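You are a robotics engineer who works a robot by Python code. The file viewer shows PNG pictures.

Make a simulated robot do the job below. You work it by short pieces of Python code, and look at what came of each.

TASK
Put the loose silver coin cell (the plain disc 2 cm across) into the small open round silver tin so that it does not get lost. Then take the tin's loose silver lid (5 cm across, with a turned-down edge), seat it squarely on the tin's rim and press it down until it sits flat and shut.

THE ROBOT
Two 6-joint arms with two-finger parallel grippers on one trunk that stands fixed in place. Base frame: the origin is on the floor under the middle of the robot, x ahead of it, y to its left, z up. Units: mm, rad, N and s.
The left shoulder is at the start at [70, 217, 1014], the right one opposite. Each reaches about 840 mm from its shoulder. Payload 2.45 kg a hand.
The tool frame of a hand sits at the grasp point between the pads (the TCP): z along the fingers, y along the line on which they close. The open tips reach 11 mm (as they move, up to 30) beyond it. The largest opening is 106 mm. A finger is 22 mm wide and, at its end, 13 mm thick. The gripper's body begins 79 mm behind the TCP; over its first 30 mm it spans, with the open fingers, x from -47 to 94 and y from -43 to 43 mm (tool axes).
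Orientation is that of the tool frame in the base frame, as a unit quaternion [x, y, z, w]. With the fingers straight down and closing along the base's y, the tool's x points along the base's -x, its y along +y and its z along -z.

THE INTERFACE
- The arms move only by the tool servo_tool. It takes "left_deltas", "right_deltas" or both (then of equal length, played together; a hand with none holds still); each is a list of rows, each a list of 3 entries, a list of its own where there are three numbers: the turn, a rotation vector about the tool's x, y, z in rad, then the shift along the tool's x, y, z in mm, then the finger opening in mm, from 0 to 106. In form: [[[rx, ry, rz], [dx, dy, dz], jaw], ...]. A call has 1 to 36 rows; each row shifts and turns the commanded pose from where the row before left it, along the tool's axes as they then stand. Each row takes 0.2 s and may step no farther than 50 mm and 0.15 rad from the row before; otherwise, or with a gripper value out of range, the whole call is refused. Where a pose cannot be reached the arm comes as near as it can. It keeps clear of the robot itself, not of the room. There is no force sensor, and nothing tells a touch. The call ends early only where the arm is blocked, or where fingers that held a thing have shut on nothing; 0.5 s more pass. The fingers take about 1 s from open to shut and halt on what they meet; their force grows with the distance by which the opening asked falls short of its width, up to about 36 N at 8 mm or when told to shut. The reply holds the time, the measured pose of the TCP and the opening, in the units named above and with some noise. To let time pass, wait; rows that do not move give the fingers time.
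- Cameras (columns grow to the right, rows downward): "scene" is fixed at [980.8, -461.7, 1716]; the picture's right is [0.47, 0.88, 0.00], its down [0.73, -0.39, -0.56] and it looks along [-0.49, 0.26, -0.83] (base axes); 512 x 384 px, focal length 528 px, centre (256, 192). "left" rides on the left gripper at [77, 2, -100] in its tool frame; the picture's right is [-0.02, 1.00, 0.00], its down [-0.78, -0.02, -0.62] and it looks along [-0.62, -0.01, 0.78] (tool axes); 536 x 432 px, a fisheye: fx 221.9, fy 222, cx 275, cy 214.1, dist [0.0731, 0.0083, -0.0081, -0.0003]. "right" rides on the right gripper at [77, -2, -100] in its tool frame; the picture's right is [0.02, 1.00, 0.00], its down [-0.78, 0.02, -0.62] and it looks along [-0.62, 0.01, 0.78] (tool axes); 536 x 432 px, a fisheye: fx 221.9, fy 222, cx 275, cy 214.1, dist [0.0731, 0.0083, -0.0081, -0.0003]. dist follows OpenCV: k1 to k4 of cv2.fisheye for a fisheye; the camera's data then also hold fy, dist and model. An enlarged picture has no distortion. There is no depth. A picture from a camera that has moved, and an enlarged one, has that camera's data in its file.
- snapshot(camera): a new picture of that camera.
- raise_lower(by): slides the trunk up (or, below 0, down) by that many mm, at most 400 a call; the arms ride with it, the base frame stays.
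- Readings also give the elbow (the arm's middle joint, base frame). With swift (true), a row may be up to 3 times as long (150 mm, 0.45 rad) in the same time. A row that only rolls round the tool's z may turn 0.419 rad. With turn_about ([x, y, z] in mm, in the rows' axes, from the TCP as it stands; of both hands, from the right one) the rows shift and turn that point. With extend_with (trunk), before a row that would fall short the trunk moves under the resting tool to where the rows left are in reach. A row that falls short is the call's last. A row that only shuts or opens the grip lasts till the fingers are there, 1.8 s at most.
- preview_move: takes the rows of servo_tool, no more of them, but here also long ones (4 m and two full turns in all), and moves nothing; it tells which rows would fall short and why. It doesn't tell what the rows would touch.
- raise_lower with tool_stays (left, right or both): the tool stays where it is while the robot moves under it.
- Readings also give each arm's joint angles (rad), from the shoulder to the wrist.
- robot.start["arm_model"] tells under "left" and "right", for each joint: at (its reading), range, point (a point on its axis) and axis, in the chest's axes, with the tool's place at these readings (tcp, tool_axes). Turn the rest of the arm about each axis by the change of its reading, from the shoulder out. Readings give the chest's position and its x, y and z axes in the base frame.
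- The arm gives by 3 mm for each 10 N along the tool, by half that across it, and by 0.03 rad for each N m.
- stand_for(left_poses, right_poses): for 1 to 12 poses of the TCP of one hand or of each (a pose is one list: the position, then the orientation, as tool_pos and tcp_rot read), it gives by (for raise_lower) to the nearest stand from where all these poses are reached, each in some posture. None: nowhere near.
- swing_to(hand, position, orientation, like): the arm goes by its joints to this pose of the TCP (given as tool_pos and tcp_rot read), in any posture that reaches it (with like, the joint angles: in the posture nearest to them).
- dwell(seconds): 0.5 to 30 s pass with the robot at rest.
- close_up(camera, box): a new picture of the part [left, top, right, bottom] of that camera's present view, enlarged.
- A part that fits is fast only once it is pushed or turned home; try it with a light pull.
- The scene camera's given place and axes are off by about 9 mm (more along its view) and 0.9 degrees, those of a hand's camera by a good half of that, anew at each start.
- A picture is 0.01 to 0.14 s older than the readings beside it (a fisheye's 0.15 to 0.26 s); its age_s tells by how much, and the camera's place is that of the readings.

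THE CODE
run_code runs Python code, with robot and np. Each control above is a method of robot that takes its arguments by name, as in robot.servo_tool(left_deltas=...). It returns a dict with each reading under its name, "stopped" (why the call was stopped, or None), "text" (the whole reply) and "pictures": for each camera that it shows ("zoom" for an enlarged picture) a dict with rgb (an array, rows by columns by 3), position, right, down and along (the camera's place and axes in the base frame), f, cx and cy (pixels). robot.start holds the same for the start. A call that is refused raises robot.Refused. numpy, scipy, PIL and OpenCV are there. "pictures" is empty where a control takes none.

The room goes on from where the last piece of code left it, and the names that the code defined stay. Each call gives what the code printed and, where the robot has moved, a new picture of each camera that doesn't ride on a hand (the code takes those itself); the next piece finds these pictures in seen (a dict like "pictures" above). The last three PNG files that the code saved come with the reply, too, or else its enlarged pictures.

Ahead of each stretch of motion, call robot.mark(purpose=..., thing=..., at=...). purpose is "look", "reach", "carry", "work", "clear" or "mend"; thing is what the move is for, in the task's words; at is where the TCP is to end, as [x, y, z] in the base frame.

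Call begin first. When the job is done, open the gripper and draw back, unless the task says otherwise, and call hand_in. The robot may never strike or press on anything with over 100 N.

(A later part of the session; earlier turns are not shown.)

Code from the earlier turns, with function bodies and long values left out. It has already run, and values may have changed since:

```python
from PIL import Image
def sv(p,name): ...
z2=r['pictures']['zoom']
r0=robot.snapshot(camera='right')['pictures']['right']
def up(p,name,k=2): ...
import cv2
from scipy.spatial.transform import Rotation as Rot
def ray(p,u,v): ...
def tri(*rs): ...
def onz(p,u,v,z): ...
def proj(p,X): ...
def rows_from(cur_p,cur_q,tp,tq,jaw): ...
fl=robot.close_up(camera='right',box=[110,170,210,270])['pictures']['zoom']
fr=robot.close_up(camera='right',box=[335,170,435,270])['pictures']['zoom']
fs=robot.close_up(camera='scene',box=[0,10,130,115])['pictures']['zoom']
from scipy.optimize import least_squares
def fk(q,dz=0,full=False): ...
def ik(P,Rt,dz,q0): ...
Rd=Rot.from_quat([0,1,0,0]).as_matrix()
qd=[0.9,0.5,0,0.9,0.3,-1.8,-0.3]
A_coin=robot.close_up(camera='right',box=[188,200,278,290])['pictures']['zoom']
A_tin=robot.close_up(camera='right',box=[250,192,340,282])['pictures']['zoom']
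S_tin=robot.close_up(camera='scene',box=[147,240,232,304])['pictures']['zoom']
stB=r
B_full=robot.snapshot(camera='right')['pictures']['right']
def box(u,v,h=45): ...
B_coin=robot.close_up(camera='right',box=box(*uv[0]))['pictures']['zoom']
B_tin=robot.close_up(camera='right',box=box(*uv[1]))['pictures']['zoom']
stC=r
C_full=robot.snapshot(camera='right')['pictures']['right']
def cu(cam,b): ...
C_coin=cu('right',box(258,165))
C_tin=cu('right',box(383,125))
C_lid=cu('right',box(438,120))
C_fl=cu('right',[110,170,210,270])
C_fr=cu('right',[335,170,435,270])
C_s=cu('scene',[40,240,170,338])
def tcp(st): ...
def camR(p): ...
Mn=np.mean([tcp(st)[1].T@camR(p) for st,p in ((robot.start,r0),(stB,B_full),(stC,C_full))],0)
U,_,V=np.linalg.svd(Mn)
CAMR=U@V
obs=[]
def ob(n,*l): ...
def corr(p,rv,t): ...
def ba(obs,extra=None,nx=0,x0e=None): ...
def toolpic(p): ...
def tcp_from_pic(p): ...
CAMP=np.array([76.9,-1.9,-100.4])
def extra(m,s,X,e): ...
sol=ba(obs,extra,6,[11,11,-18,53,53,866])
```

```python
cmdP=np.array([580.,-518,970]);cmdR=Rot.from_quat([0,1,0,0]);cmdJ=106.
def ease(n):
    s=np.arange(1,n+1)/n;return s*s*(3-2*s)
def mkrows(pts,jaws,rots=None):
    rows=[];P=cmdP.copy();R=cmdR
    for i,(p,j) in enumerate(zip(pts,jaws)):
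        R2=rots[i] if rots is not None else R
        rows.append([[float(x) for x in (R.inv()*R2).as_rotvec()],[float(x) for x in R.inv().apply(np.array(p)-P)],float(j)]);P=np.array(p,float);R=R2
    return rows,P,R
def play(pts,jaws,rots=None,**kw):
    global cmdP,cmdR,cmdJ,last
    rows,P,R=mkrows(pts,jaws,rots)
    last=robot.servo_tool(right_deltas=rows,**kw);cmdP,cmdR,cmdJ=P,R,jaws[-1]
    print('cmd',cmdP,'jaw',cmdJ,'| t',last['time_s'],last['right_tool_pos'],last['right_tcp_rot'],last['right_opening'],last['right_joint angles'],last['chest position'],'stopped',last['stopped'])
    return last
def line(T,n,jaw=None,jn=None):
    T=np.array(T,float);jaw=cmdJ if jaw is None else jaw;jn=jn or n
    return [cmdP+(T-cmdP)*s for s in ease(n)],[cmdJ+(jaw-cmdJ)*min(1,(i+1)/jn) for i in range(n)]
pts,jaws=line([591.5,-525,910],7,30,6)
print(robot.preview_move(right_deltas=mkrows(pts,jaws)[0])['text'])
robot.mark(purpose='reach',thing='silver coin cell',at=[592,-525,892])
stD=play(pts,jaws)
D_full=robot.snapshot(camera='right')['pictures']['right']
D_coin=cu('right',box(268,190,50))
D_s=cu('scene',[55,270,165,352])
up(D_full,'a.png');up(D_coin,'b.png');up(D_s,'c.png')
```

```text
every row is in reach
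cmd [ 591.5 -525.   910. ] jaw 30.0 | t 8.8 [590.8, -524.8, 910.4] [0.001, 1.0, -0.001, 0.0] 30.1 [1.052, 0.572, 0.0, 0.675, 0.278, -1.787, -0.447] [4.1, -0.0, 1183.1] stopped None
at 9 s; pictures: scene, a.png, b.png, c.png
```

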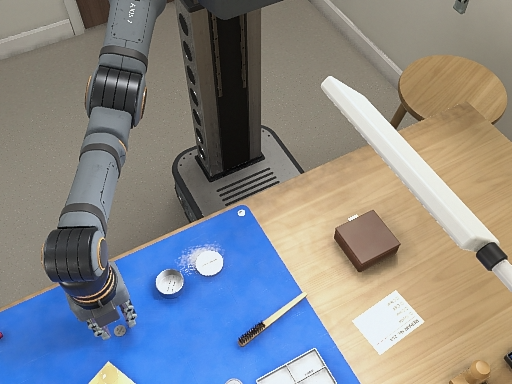

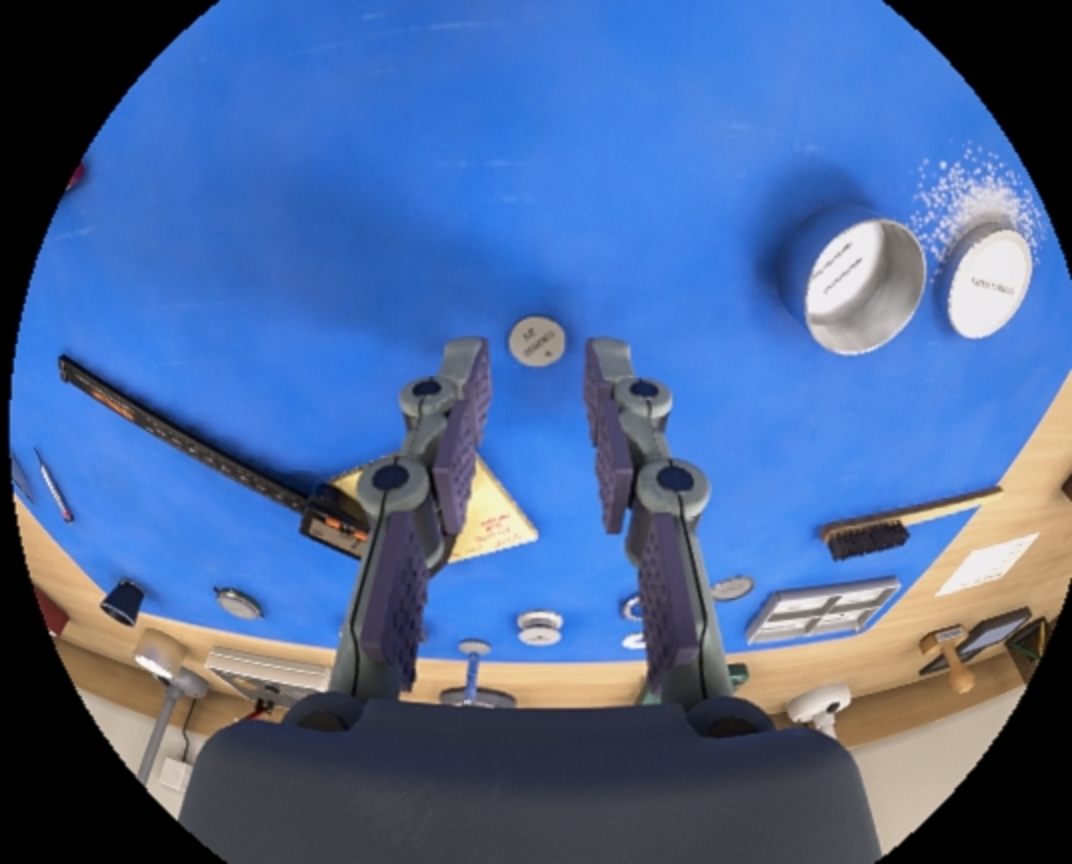

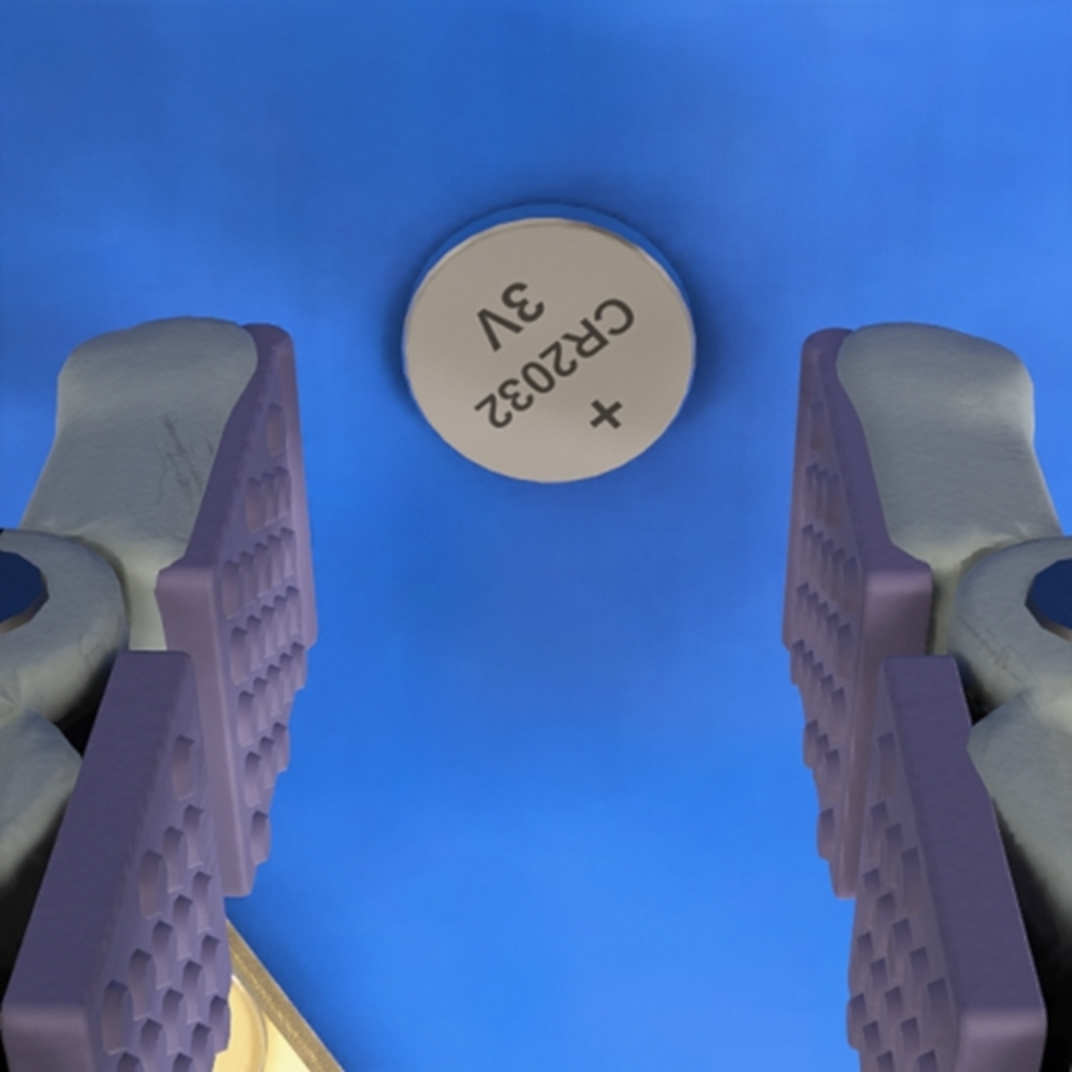

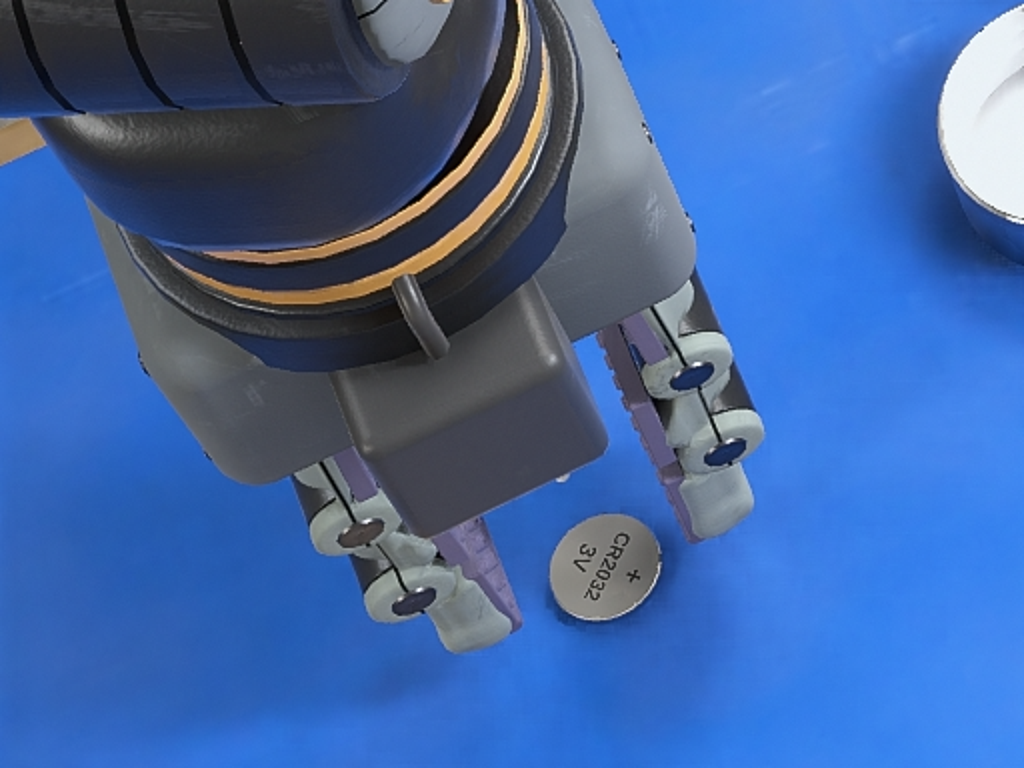

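```python
D_tin=cu('right',box(430,140))
ob('coin',('D',D_coin,550,350));ob('plus',('D',D_coin,606,414),('S',D_s,632,576))
def extra2(m,s,X,e):
    res=list(extra(m,s,X,e));w,zt,zb,h,hb=e[:5];dzt,h2,hb2=e[6:9]
    for p,u,v,P in ((D_coin,291,329,[w,-h2,zt]),(D_coin,806,333,[w,h2,zt]),(D_coin,318,645,[-w,-h2,zt]),(D_coin,783,648,[-w,h2,zt]),(D_coin,215,575,[w,-hb2,zb]),(D_coin,866,578,[w,hb2,zb]),(D_coin,250,893,[-w,-hb2,zb]),(D_coin,836,896,[-w,hb2,zb])):
        res+=list((proj(corr(toolpic(p),m[:3],m[3:]),np.array(P)+[0,0,dzt])[0]-[u/2,v/2])/2.5)
    for p,ref,u,v,P in ((D_s,D_full,523,630,[-w,-h2,zt+dzt]),(D_s,D_full,691,544,[-w,h2,zt+dzt])):
        T,R=tcp_from_pic(ref)
        res+=list((proj(corr(p,s[:3],s[3:]),T+R@np.array(P))[0]-[u/2,v/2])/2.5)
    res+=[(h2-15)/0.7,(h-h2-38)/0.3,(hb-hb2-38)/0.3]
    return res
sol=ba(obs,extra2,9,[11,11,-18,53,53,866,19,15,15]);print(sol['res'][-23:])
print(tcp_from_pic(D_full)[0])
m=sol['m']
for nm,p,u,v in (('kn open',C_full,195,537),('kn open',C_full,876,543),('kn30',D_full,390,478),('kn30',D_full,675,479),('piv',D_full,318,724),('piv',D_full,742,726)):
    o,d=ray(corr(toolpic(p),m[:3],m[3:]),u/2,v/2);print(nm,[o+d*(x-o[0])/d[0] for x in (12,14)])
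up(D_tin,'a.png')
```

```text
chi2 61.14093552710327 dof 108
mount [-3.79 -2.95 10.67] [ 4.47 -1.67  6.92] sd [2.2  1.79 1.53] [0.26 0.66 0.87]
scene [13.3  -2.7   9.77] [-5.99 -2.74 -4.32]
A [ 0.76 -0.6   0.62] [-0.13 -0.34 -0.43]
B [-0.36  1.5  -0.6 ] [0.15 0.05 0.42]
C [-0.05 -1.7  -0.56] [ 0.34 -0.16  0.27]
D [-0.66  0.01 -0.15] [-0.03  0.52  0.15]
coin [ 591.33 -525.46  864.26] [0.45 0.38 1.19]
lidS1 [ 550.64 -325.84  869.19] [0.54 0.48 1.21]
lidS2 [ 550.62 -354.08  869.18] [0.51 0.44 1.2 ]
noteb [ 632.51 -559.48  861.4 ] [0.59 0.46 1.21]
plus [ 595.76 -521.59  864.89] [0.45 0.38 1.18]
sb1f [ 563.41 -427.9   862.74] [0.47 0.39 1.2 ]
sb2f [ 568.34 -421.64  862.82] [0.47 0.4  1.2 ]
sb2n [ 551.82 -408.65  862.94] [0.48 0.41 1.2 ]
speck1 [ 511.84 -382.62  861.49] [0.49 0.43 1.18]
speck2 [ 556.   -369.04  861.46] [0.51 0.44 1.2 ]
speck3 [ 512.61 -310.69  861.29] [0.56 0.51 1.2 ]
extra [ 10.91   9.89 -15.9   53.23  54.22 861.38  18.78  15.25  16.43] [0.1  0.94 0.97 0.21 0.23 1.19 0.27 0.16 0.15]
[ 0.04  0.88 -0.12  0.97 -0.22 -1.58  0.19 -1.5  -0.37 -0.68 -0.31 -0.29
  0.23  0.93 -0.52  1.04  0.35 -0.72 -0.36  0.47  0.35 -0.05 -0.71]
[ 591.64 -525.13  909.8 ]
kn open [array([ 12.  , -66.37, -51.51]), array([ 14.  , -64.14, -52.88])]
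kn open [array([ 12.  ,  66.87, -51.55]), array([ 14.  ,  64.79, -52.92])]
kn30 [array([ 12.  , -28.66, -32.92]), array([ 14.  , -27.65, -34.89])]
kn30 [array([ 12.  ,  28.65, -32.58]), array([ 14.  ,  27.81, -34.56])]
piv [array([ 12.  , -28.01, -80.86]), array([ 14.  , -27.02, -81.29])]
piv [array([ 12.  ,  29.22, -80.31]), array([ 14.  ,  28.36, -80.75])]
at 9 s; pictures: a.png
```

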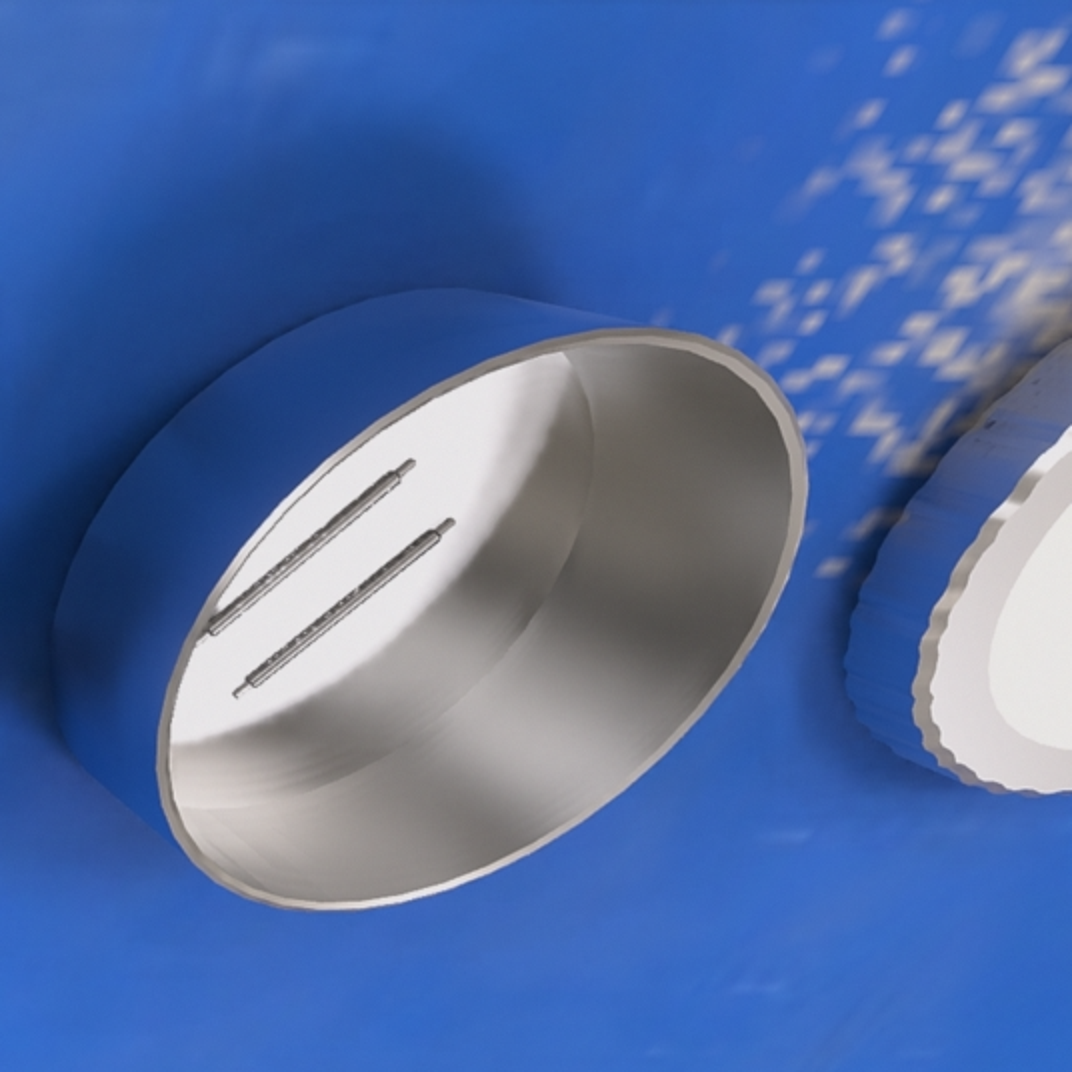

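```python
robot.mark(purpose='reach',thing='silver coin cell',at=[591.5,-525.4,890.7])
pts,jaws=line([591.5,-525.4,890.7],5)
pts+=[pts[-1]]*2;jaws+=[30,15]
stE=play(pts,jaws)
E_coin=cu('right',box(268,190,50))
E_s=cu('scene',[72,290,157,354])
up(E_coin,'b.png');up(E_s,'c.png')
```

```text
cmd [ 591.5 -525.4  890.7] jaw 15 | t 10.9 [592.0, -525.0, 891.3] [0.001, 1.0, 0.002, -0.001] 20.0 [1.049, 0.565, 0.0, 0.627, 0.278, -1.738, -0.454] [2.8, -0.3, 1184.2] stopped None
at 11 s; pictures: scene, b.png, c.png
```

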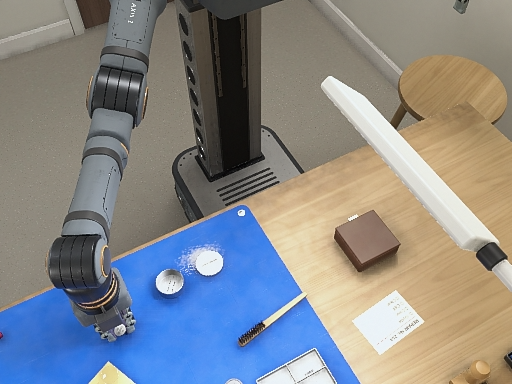

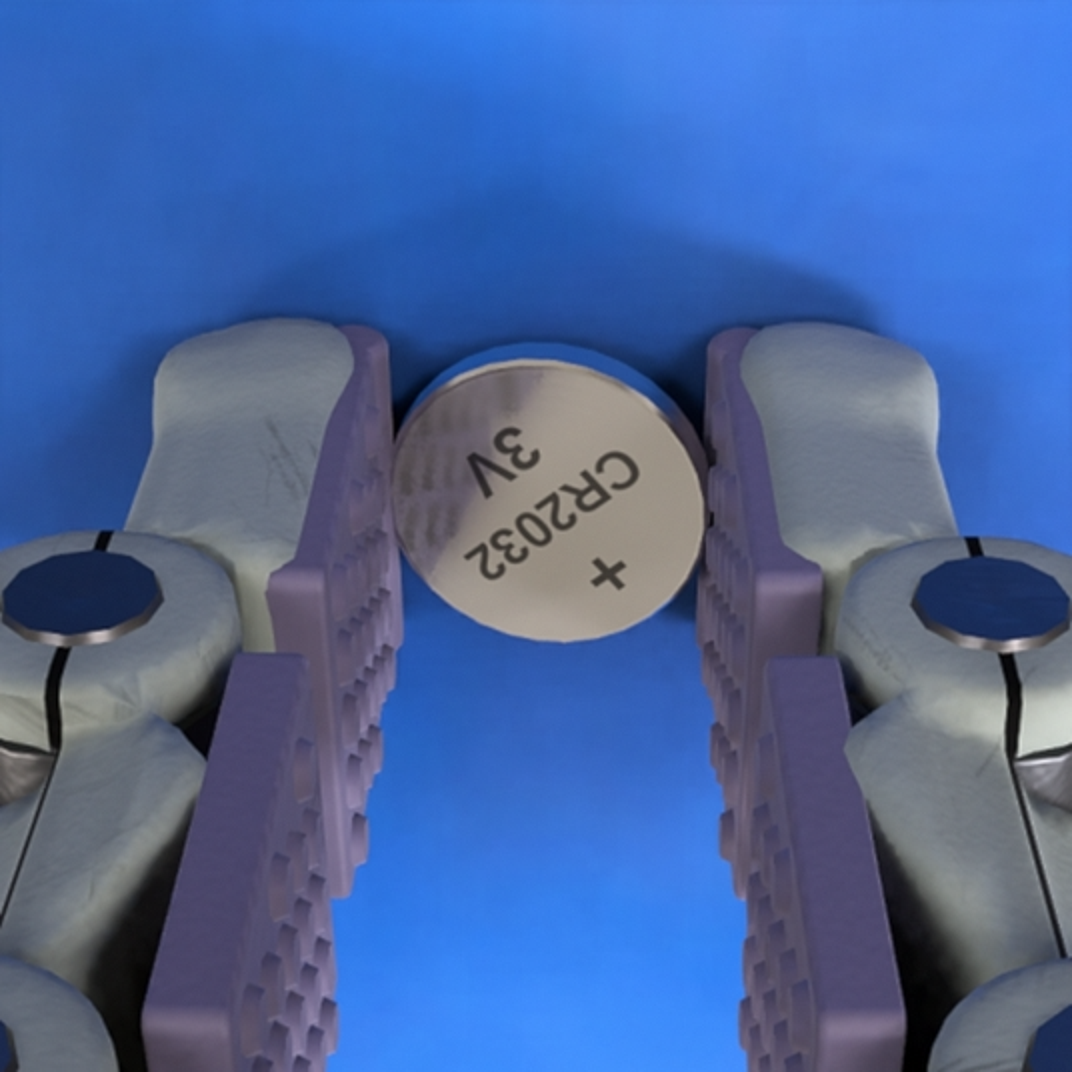

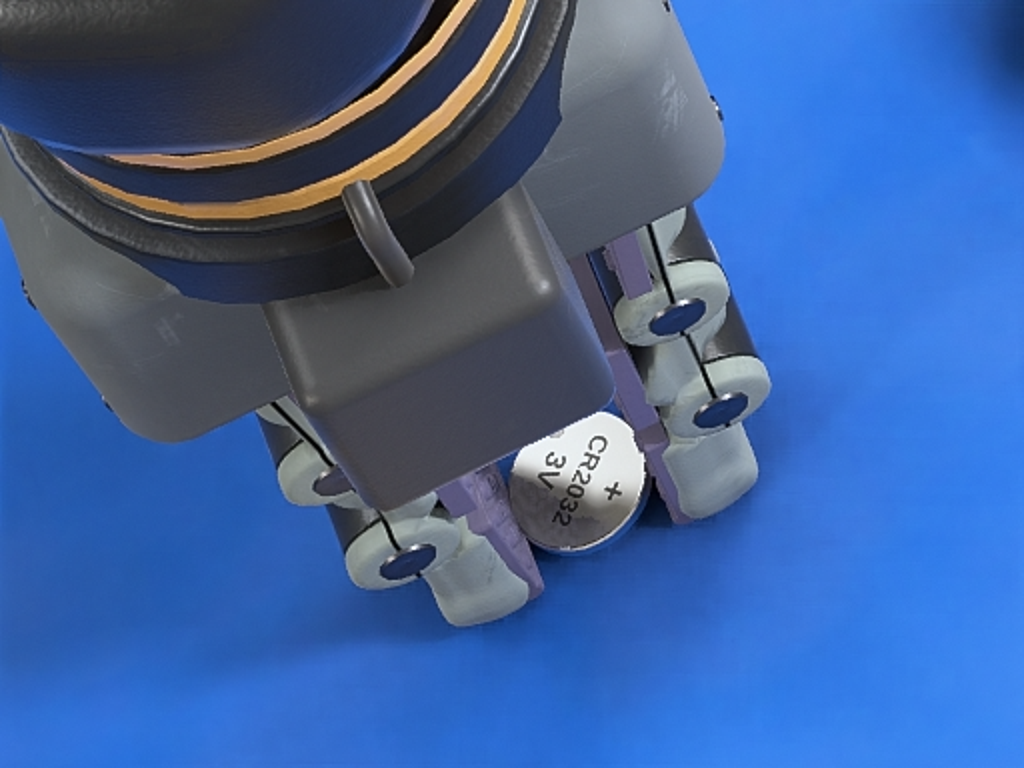

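```python
def circ(c,r,n=720):
    t=np.linspace(0,2*np.pi,n,endpoint=False);return np.c_[c[0]+r*np.cos(t),c[1]+r*np.sin(t),np.full(n,c[2])]
def fitcirc(sets,x0,zfix=None):
    def f(x):
        res=[]
        for p,pts in sets:
            for u,v in pts:
                X=onz(p,u/2,v/2,x[2]);res.append(np.hypot(*(X[:2]-x[:2]))-x[3])
        if zfix is not None: res.append(100*(x[2]-zfix))
        return res
    s=least_squares(f,x0);return s.x,np.sqrt(np.mean(s.fun**2))
cm=sol['cam']
rimC=[(560,380),(650,394),(720,452),(749,560),(722,675),(650,782),(520,874),(400,906),(300,882),(238,815),(219,720),(250,600),(330,492),(440,410)]
rimD=[(630,328),(730,347),(790,405),(808,490),(778,605),(690,730),(560,835),(430,896),(320,911),(220,888),(168,825),(157,750),(200,620),(300,488),(430,390),(540,342)]
rimS=[(292,348),(390,378),(442,480),(400,585),(255,652),(150,610),(107,510),(160,400)]
rimA=[(345,487),(469,572),(338,667),(215,575)]
print(fitcirc([(cm('C',C_tin),rimC),(cm('D',D_tin),rimD),(cm('S',S_tin),rimS),(cm('A',A_tin),rimA)],[557,-417,883,24]))
for v,p,pt in (('C',C_tin,rimC),('D',D_tin,rimD),('S',S_tin,rimS),('A',A_tin,rimA)): print(v,fitcirc([(cm(v,p),pt)],[557,-417,883,24],883.4))
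lidC=[(595,483),(660,505),(692,580),(660,675),(580,775),(470,840),(380,860),(315,838),(286,770),(320,665),(400,568),(500,510)]
lidS=[(755,127),(860,165),(918,265),(870,372),(740,428),(630,385),(585,285),(640,172)]
lidA=[(750,405),(879,490),(742,593),(617,497)]
print(fitcirc([(cm('C',C_lid),lidC),(cm('S',S_tin),lidS),(cm('A',A_tin),lidA)],[550,-340,869,25]))
def overlay(p,curves,name,k=2):
    im=cv2.resize(p['rgb'],None,fx=k,fy=k,interpolation=cv2.INTER_CUBIC)
    for c,col in curves:
        for u,v in proj(p,c): 
            if abs(u)<3000 and abs(v)<3000: cv2.circle(im,(int(round(u*k-.5)),int(round(v*k-.5))),1,col,-1)
    Image.fromarray(im).save(name)
TIN=fitcirc([(cm('C',C_tin),rimC),(cm('D',D_tin),rimD),(cm('S',S_tin),rimS),(cm('A',A_tin),rimA)],[557,-417,883,24])[0]
LID=fitcirc([(cm('C',C_lid),lidC),(cm('S',S_tin),lidS),(cm('A',A_tin),lidA)],[550,-340,869,25])[0]
cv_=[(circ(TIN[:3],TIN[3],90),(255,0,0)),(circ([*TIN[:2],861.4],TIN[3],90),(0,255,0)),(circ(LID[:3],LID[3],90),(255,0,0)),(circ([*LID[:2],861.4],LID[3],90),(0,255,0))]
overlay(cm('C',C_tin),cv_,'a.png');overlay(cm('S',S_tin),cv_,'b.png');overlay(cm('C',C_lid),cv_,'c.png')
for dz in (170,200,215,230,245):
    print(dz)
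    for P in ([591.5,-525.4,890.7+dz-170],[558,-418,935],[558,-418,915],[551,-340,935],[551,-340,920],[551,-340,891],[558,-418,900]):
        q,e=ik(np.array(P)-[2,0,0],Rd,dz,qd);print('  ',P,q,round(e,1))
```

```text
(array([ 557.75, -418.25,  882.84,   23.99]), np.float64(0.2845957048769219))
C (array([ 557.48, -418.35,  883.4 ,   24.  ]), np.float64(0.0900768888349978))
D (array([ 557.76, -419.08,  883.4 ,   23.81]), np.float64(0.11427032283094461))
S (array([ 557.68, -418.03,  883.4 ,   23.94]), np.float64(0.158108971904213))
A (array([ 557.43, -418.2 ,  883.4 ,   24.05]), np.float64(0.10911964497194528))
(array([ 550.76, -340.3 ,  868.55,   24.89]), np.float64(0.2620726980938442))
170
   [591.5, -525.4, 890.7] [ 1.06  0.56  0.    0.6   0.27 -1.72 -0.46] 0.0
   [558, -418, 935] [ 0.73  0.53  0.    1.29  0.46 -2.01 -0.15] 22.3
   [558, -418, 915] [ 0.71  0.52  0.    1.29  0.44 -2.01 -0.15] 10.5
   [551, -340, 935] [ 0.62  0.41  0.    1.48  0.43 -2.01 -0.02] 47.4
   [551, -340, 920] [ 0.61  0.39  0.    1.47  0.4  -2.01 -0.03] 38.5
   [551, -340, 891] [ 0.59  0.37  0.    1.45  0.35 -2.01 -0.04] 20.8
   [558, -418, 900] [ 0.69  0.51  0.    1.29  0.43 -2.01 -0.15] 1.4
200
   [591.5, -525.4, 920.7] [ 1.06  0.56  0.    0.6   0.27 -1.72 -0.46] 0.0
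   [558, -418, 935] [ 0.7   0.51  0.    1.29  0.43 -2.01 -0.15] 4.5
   [558, -418, 915] [ 0.67  0.5   0.    1.28  0.42 -1.98 -0.15] 0.0
   [551, -340, 935] [ 0.6   0.38  0.    1.45  0.37 -2.01 -0.04] 29.4
   [551, -340, 920] [ 0.59  0.36  0.    1.45  0.35 -2.01 -0.04] 20.1
   [551, -340, 891] [ 0.57  0.34  0.    1.43  0.32 -2.01 -0.05] 1.8
   [558, -418, 900] [ 0.65  0.5   0.    1.26  0.42 -1.94 -0.16] 0.0
215
   [591.5, -525.4, 935.7] [ 1.06  0.56  0.    0.6   0.27 -1.72 -0.46] 0.0
   [558, -418, 935] [ 0.68  0.5   0.    1.28  0.42 -1.99 -0.15] 0.0
   [558, -418, 915] [ 0.65  0.5   0.    1.26  0.42 -1.94 -0.16] 0.0
   [551, -340, 935] [ 0.59  0.36  0.    1.45  0.35 -2.01 -0.04] 20.1
   [551, -340, 920] [ 0.58  0.35  0.    1.44  0.33 -2.01 -0.05] 10.7
   [551, -340, 891] [ 0.55  0.33  0.    1.41  0.31 -1.98 -0.06] 0.0
   [558, -418, 900] [ 0.63  0.49  0.    1.24  0.41 -1.91 -0.16] 0.0
230
   [591.5, -525.4, 950.7] [ 1.06  0.56  0.    0.6   0.27 -1.72 -0.46] 0.0
   [558, -418, 935] [ 0.66  0.5   0.    1.27  0.42 -1.96 -0.15] 0.0
   [558, -418, 915] [ 0.63  0.49  0.    1.24  0.41 -1.91 -0.16] 0.0
   [551, -340, 935] [ 0.58  0.35  0.    1.44  0.33 -2.01 -0.05] 10.7
   [551, -340, 920] [ 0.57  0.34  0.    1.43  0.32 -2.01 -0.05] 1.1
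   [551, -340, 891] [ 0.54  0.33  0.    1.39  0.3  -1.94 -0.06] 0.0
   [558, -418, 900] [ 0.62  0.48  0.    1.22  0.41 -1.87 -0.17] 0.0
245
   [591.5, -525.4, 965.7] [ 1.06  0.56  0.    0.6   0.27 -1.72 -0.46] 0.0
   [558, -418, 935] [ 0.64  0.49  0.    1.25  0.41 -1.92 -0.16] 0.0
   [558, -418, 915] [ 0.62  0.48  0.    1.22  0.41 -1.87 -0.17] 0.0
   [551, -340, 935] [ 0.57  0.34  0.    1.43  0.32 -2.01 -0.05] 1.1
   [551, -340, 920] [ 0.55  0.33  0.    1.41  0.31 -1.97 -0.06] 0.0
   [551, -340, 891] [ 0.52  0.32  0.    1.37  0.29 -1.9  -0.07] 0.0
   [558, -418, 900] [ 0.6   0.47  0.    1.2   0.4  -1.84 -0.17] 0.0
at 11 s; pictures: a.png, b.png, c.png
```

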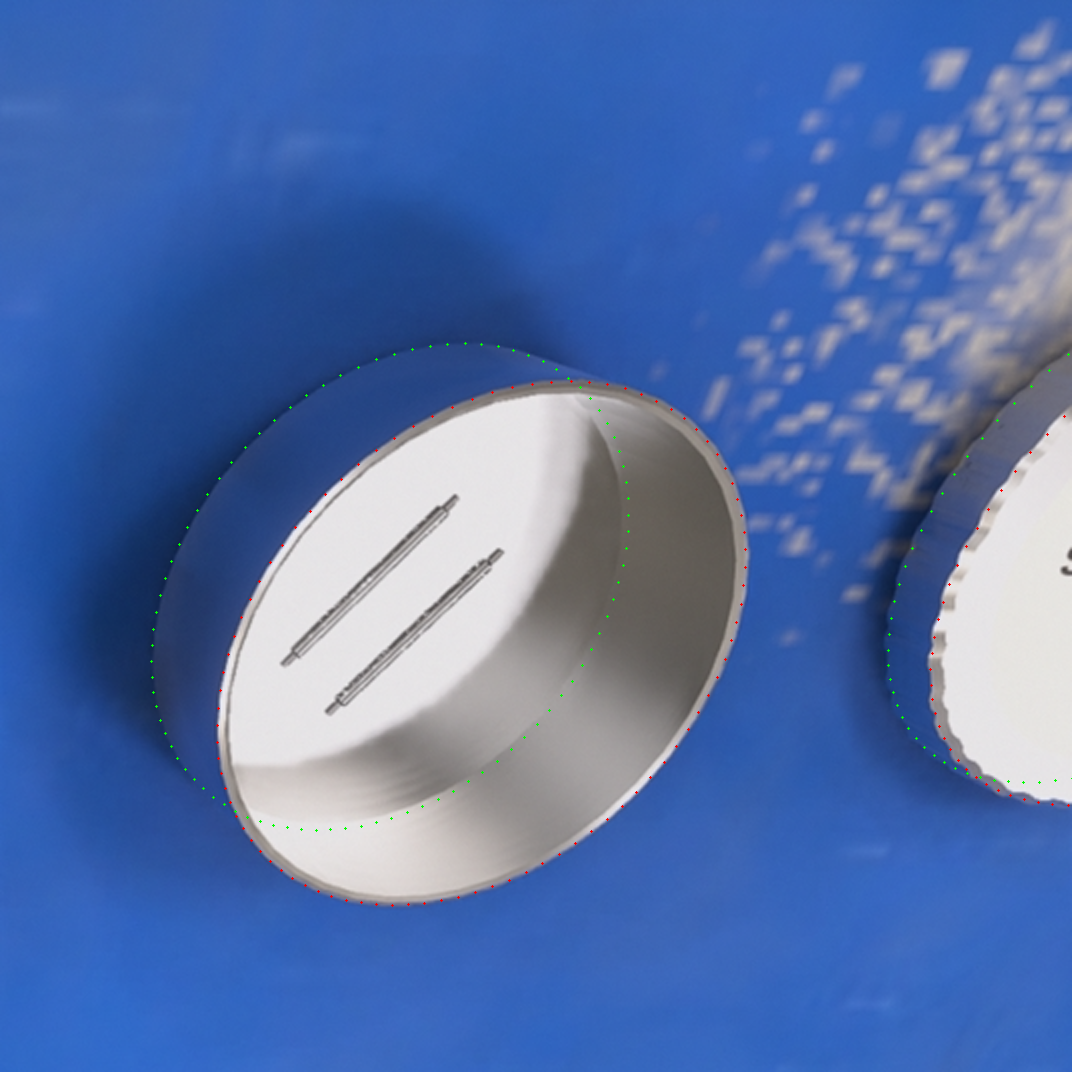

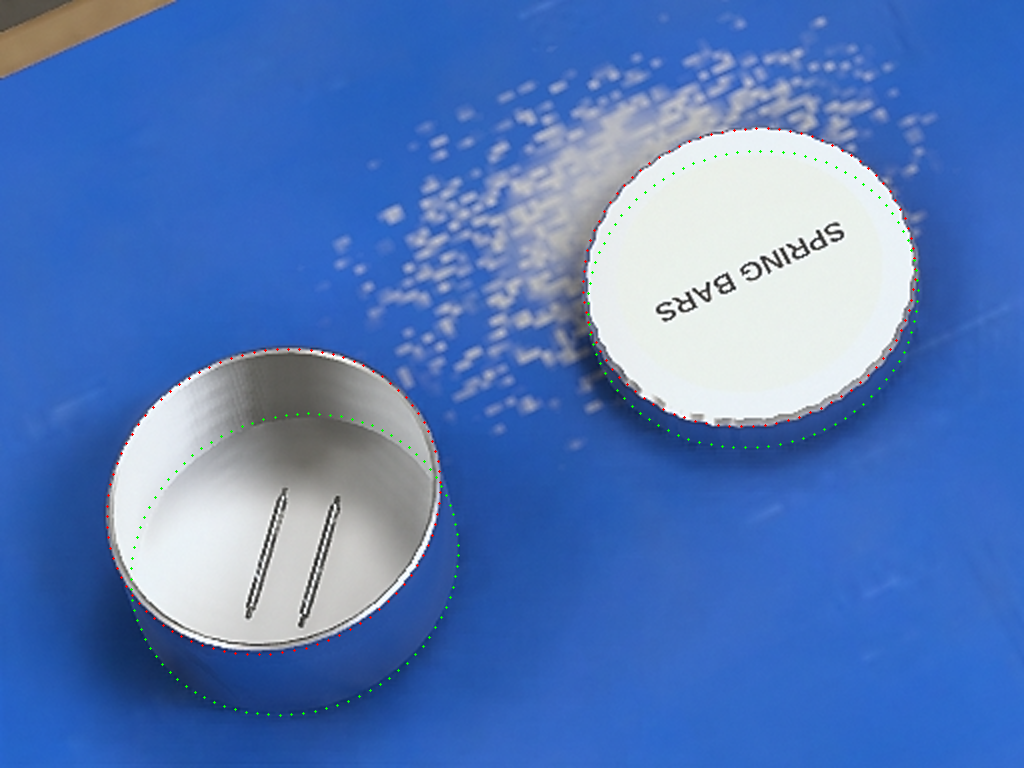

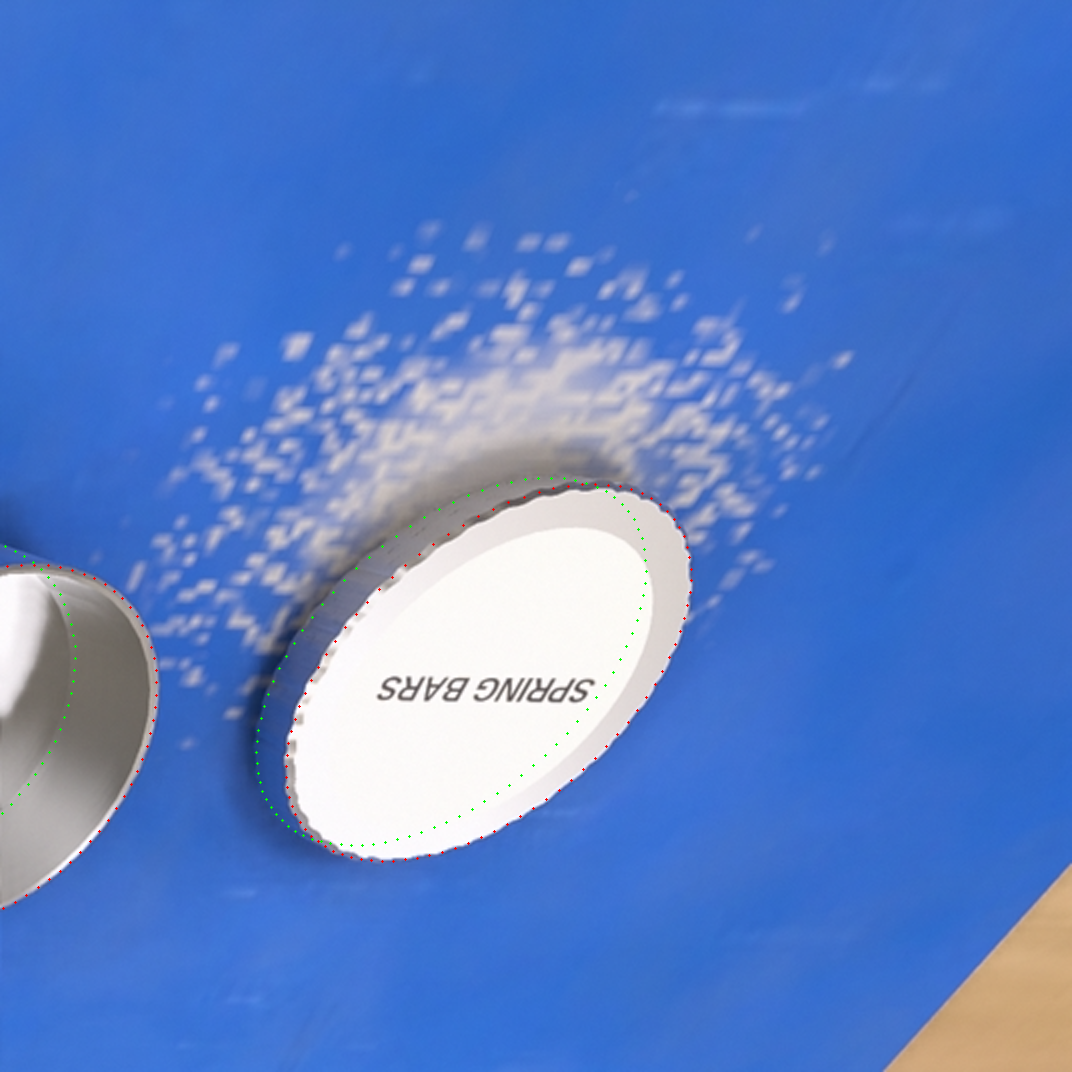

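```python
robot.mark(purpose='carry',thing='silver coin cell',at=[557.7,-418.3,914.5])
r=robot.raise_lower(by=70);print(r['text'])
cmdP=cmdP+[0,0,70]
F_coin=cu('right',box(268,190,50))
print([tcp_from_pic(robot.snapshot(camera='right')['pictures']['right'])[0] for _ in range(4)])
up(F_coin,'b.png')
```

```text
time_s: 12.4
left_tool_pos: [401.7, 337.0, 1168.9]
left_tcp_rot: [0.0, 1.0, 0.0, -0.001]
left_opening: 106.0
left_joint angles: [0.012, 2.395, 0.0, 2.042, 2.342, -1.241, 0.332]
left_elbow: [97.5, 419.8, 1471.8]
right_tool_pos: [592.3, -524.8, 959.6]
right_tcp_rot: [0.001, 1.0, 0.002, -0.001]
right_opening: 20.0
right_joint angles: [1.044, 0.565, 0.0, 0.634, 0.279, -1.742, -0.452]
right_elbow: [300.6, -377.1, 1152.1]
trunk travel left (down, up): [-727.0, 213.0]
chest position: [4.0, -0.7, 1253.2]
chest axes: [[1.0, 0.0, -0.0032], [0.0, 1.0, 0.0003], [0.0032, -0.0003, 1.0]]
[array([ 592.12, -523.45,  959.89]), array([ 592.12, -523.45,  959.89]), array([ 592.12, -523.45,  959.89]), array([ 592.12, -523.45,  959.89])]
at 12 s; pictures: scene, b.png
```

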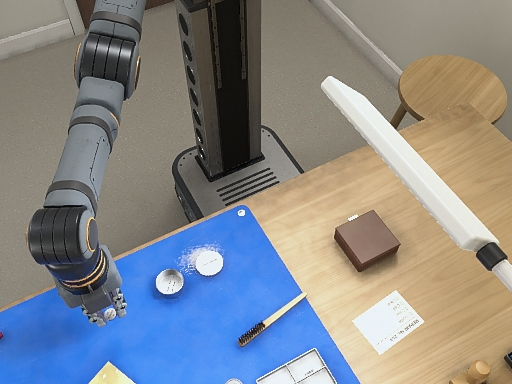

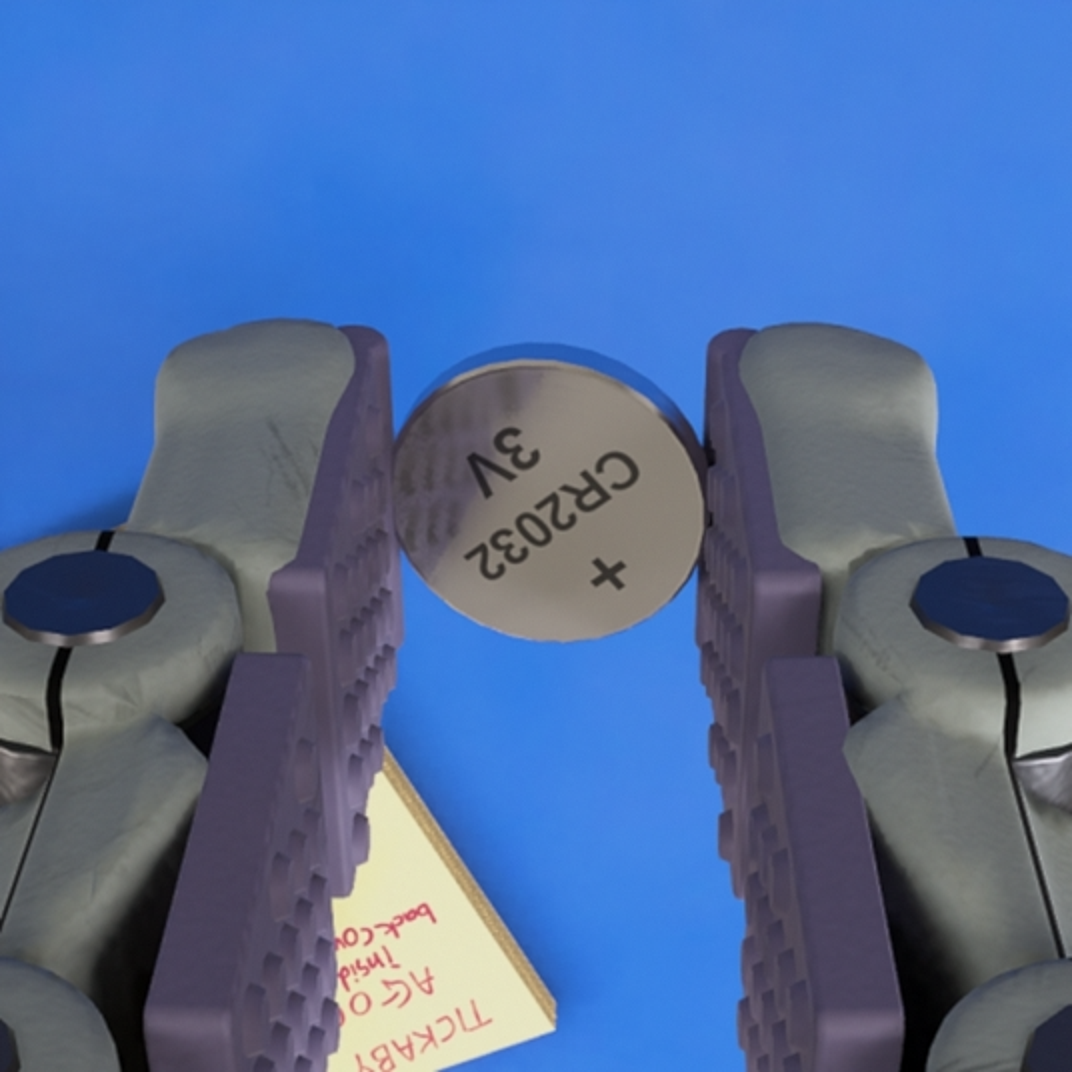

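```python
def sm(s): s=np.clip(s,0,1);return s*s*(3-2*s)
T=np.array([557.7,-418.3,914.8]);n=10
pts=[]
for i in range(1,n+1):
    s=i/n;pts.append(np.r_[cmdP[:2]+(T-cmdP)[:2]*sm(s/0.8),cmdP[2]+(T-cmdP)[2]*sm((s-0.2)/0.8)])
jaws=[15]*n
pv=robot.preview_move(right_deltas=mkrows(pts,jaws)[0])['text'];print(pv)
if 'every row' in pv:
    stG=play(pts,jaws)
    G_tin=cu('right',box(268,180,55))
    G_s=cu('scene',[125,240,232,320])
    up(G_tin,'b.png');up(G_s,'c.png')
```

```text
every row is in reach
cmd [ 557.7 -418.3  914.8] jaw 15 | t 15.4 [556.5, -419.1, 914.9] [0.001, 1.0, 0.002, -0.001] 20.0 [0.618, 0.49, 0.0, 1.244, 0.419, -1.895, -0.159] [3.6, -0.4, 1253.3] stopped None
at 15 s; pictures: scene, b.png, c.png
```

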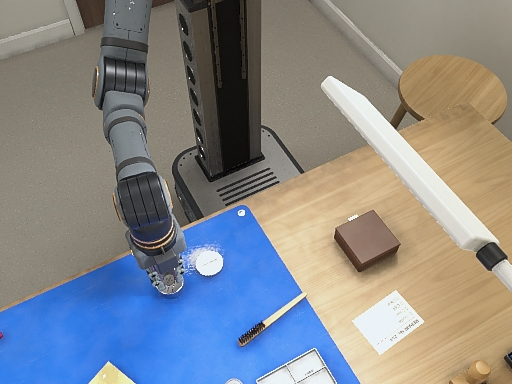

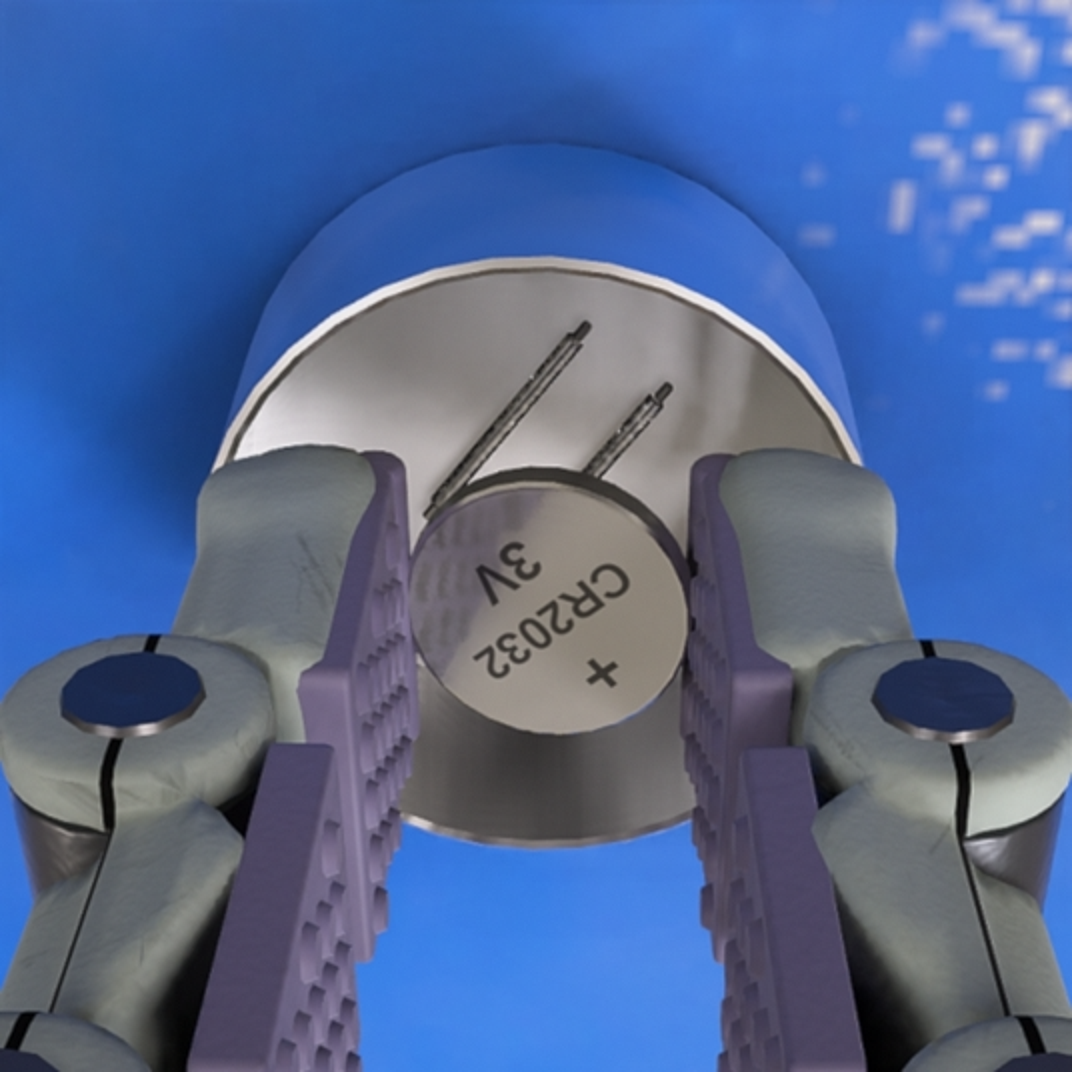

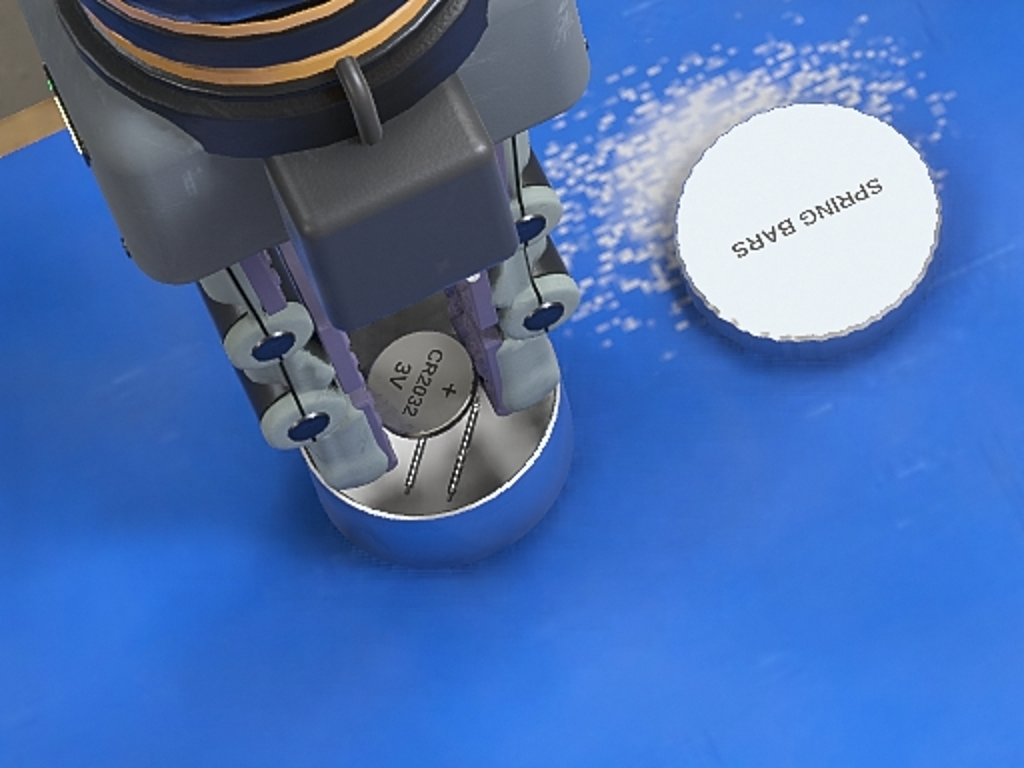

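```python
robot.mark(purpose='clear',thing='silver coin cell',at=[557.7,-418.3,914.8])
stH=play([cmdP.copy()],[28])
H_tin=cu('right',box(268,180,55))
H_lid=cu('right',box(385,155,50))
H_s=cu('scene',[125,240,232,320])
print(tcp_from_pic(H_tin)[0],tcp_from_pic(G_tin)[0])
overlay(cm('H',H_tin),cv_,'a.png');overlay(cm('H',H_lid),cv_,'b.png');overlay(cm('S',H_s),cv_,'c.png')
```

```text
cmd [ 557.7 -418.3  914.8] jaw 28 | t 15.9 [556.8, -418.5, 915.0] [0.001, 1.0, 0.002, -0.002] 27.8 [0.62, 0.49, 0.0, 1.243, 0.419, -1.895, -0.159] [3.6, -0.4, 1253.3] stopped None
[ 557.83 -418.6   915.52] [ 558.23 -418.32  914.44]
at 16 s; pictures: scene, a.png, b.png, c.png
```

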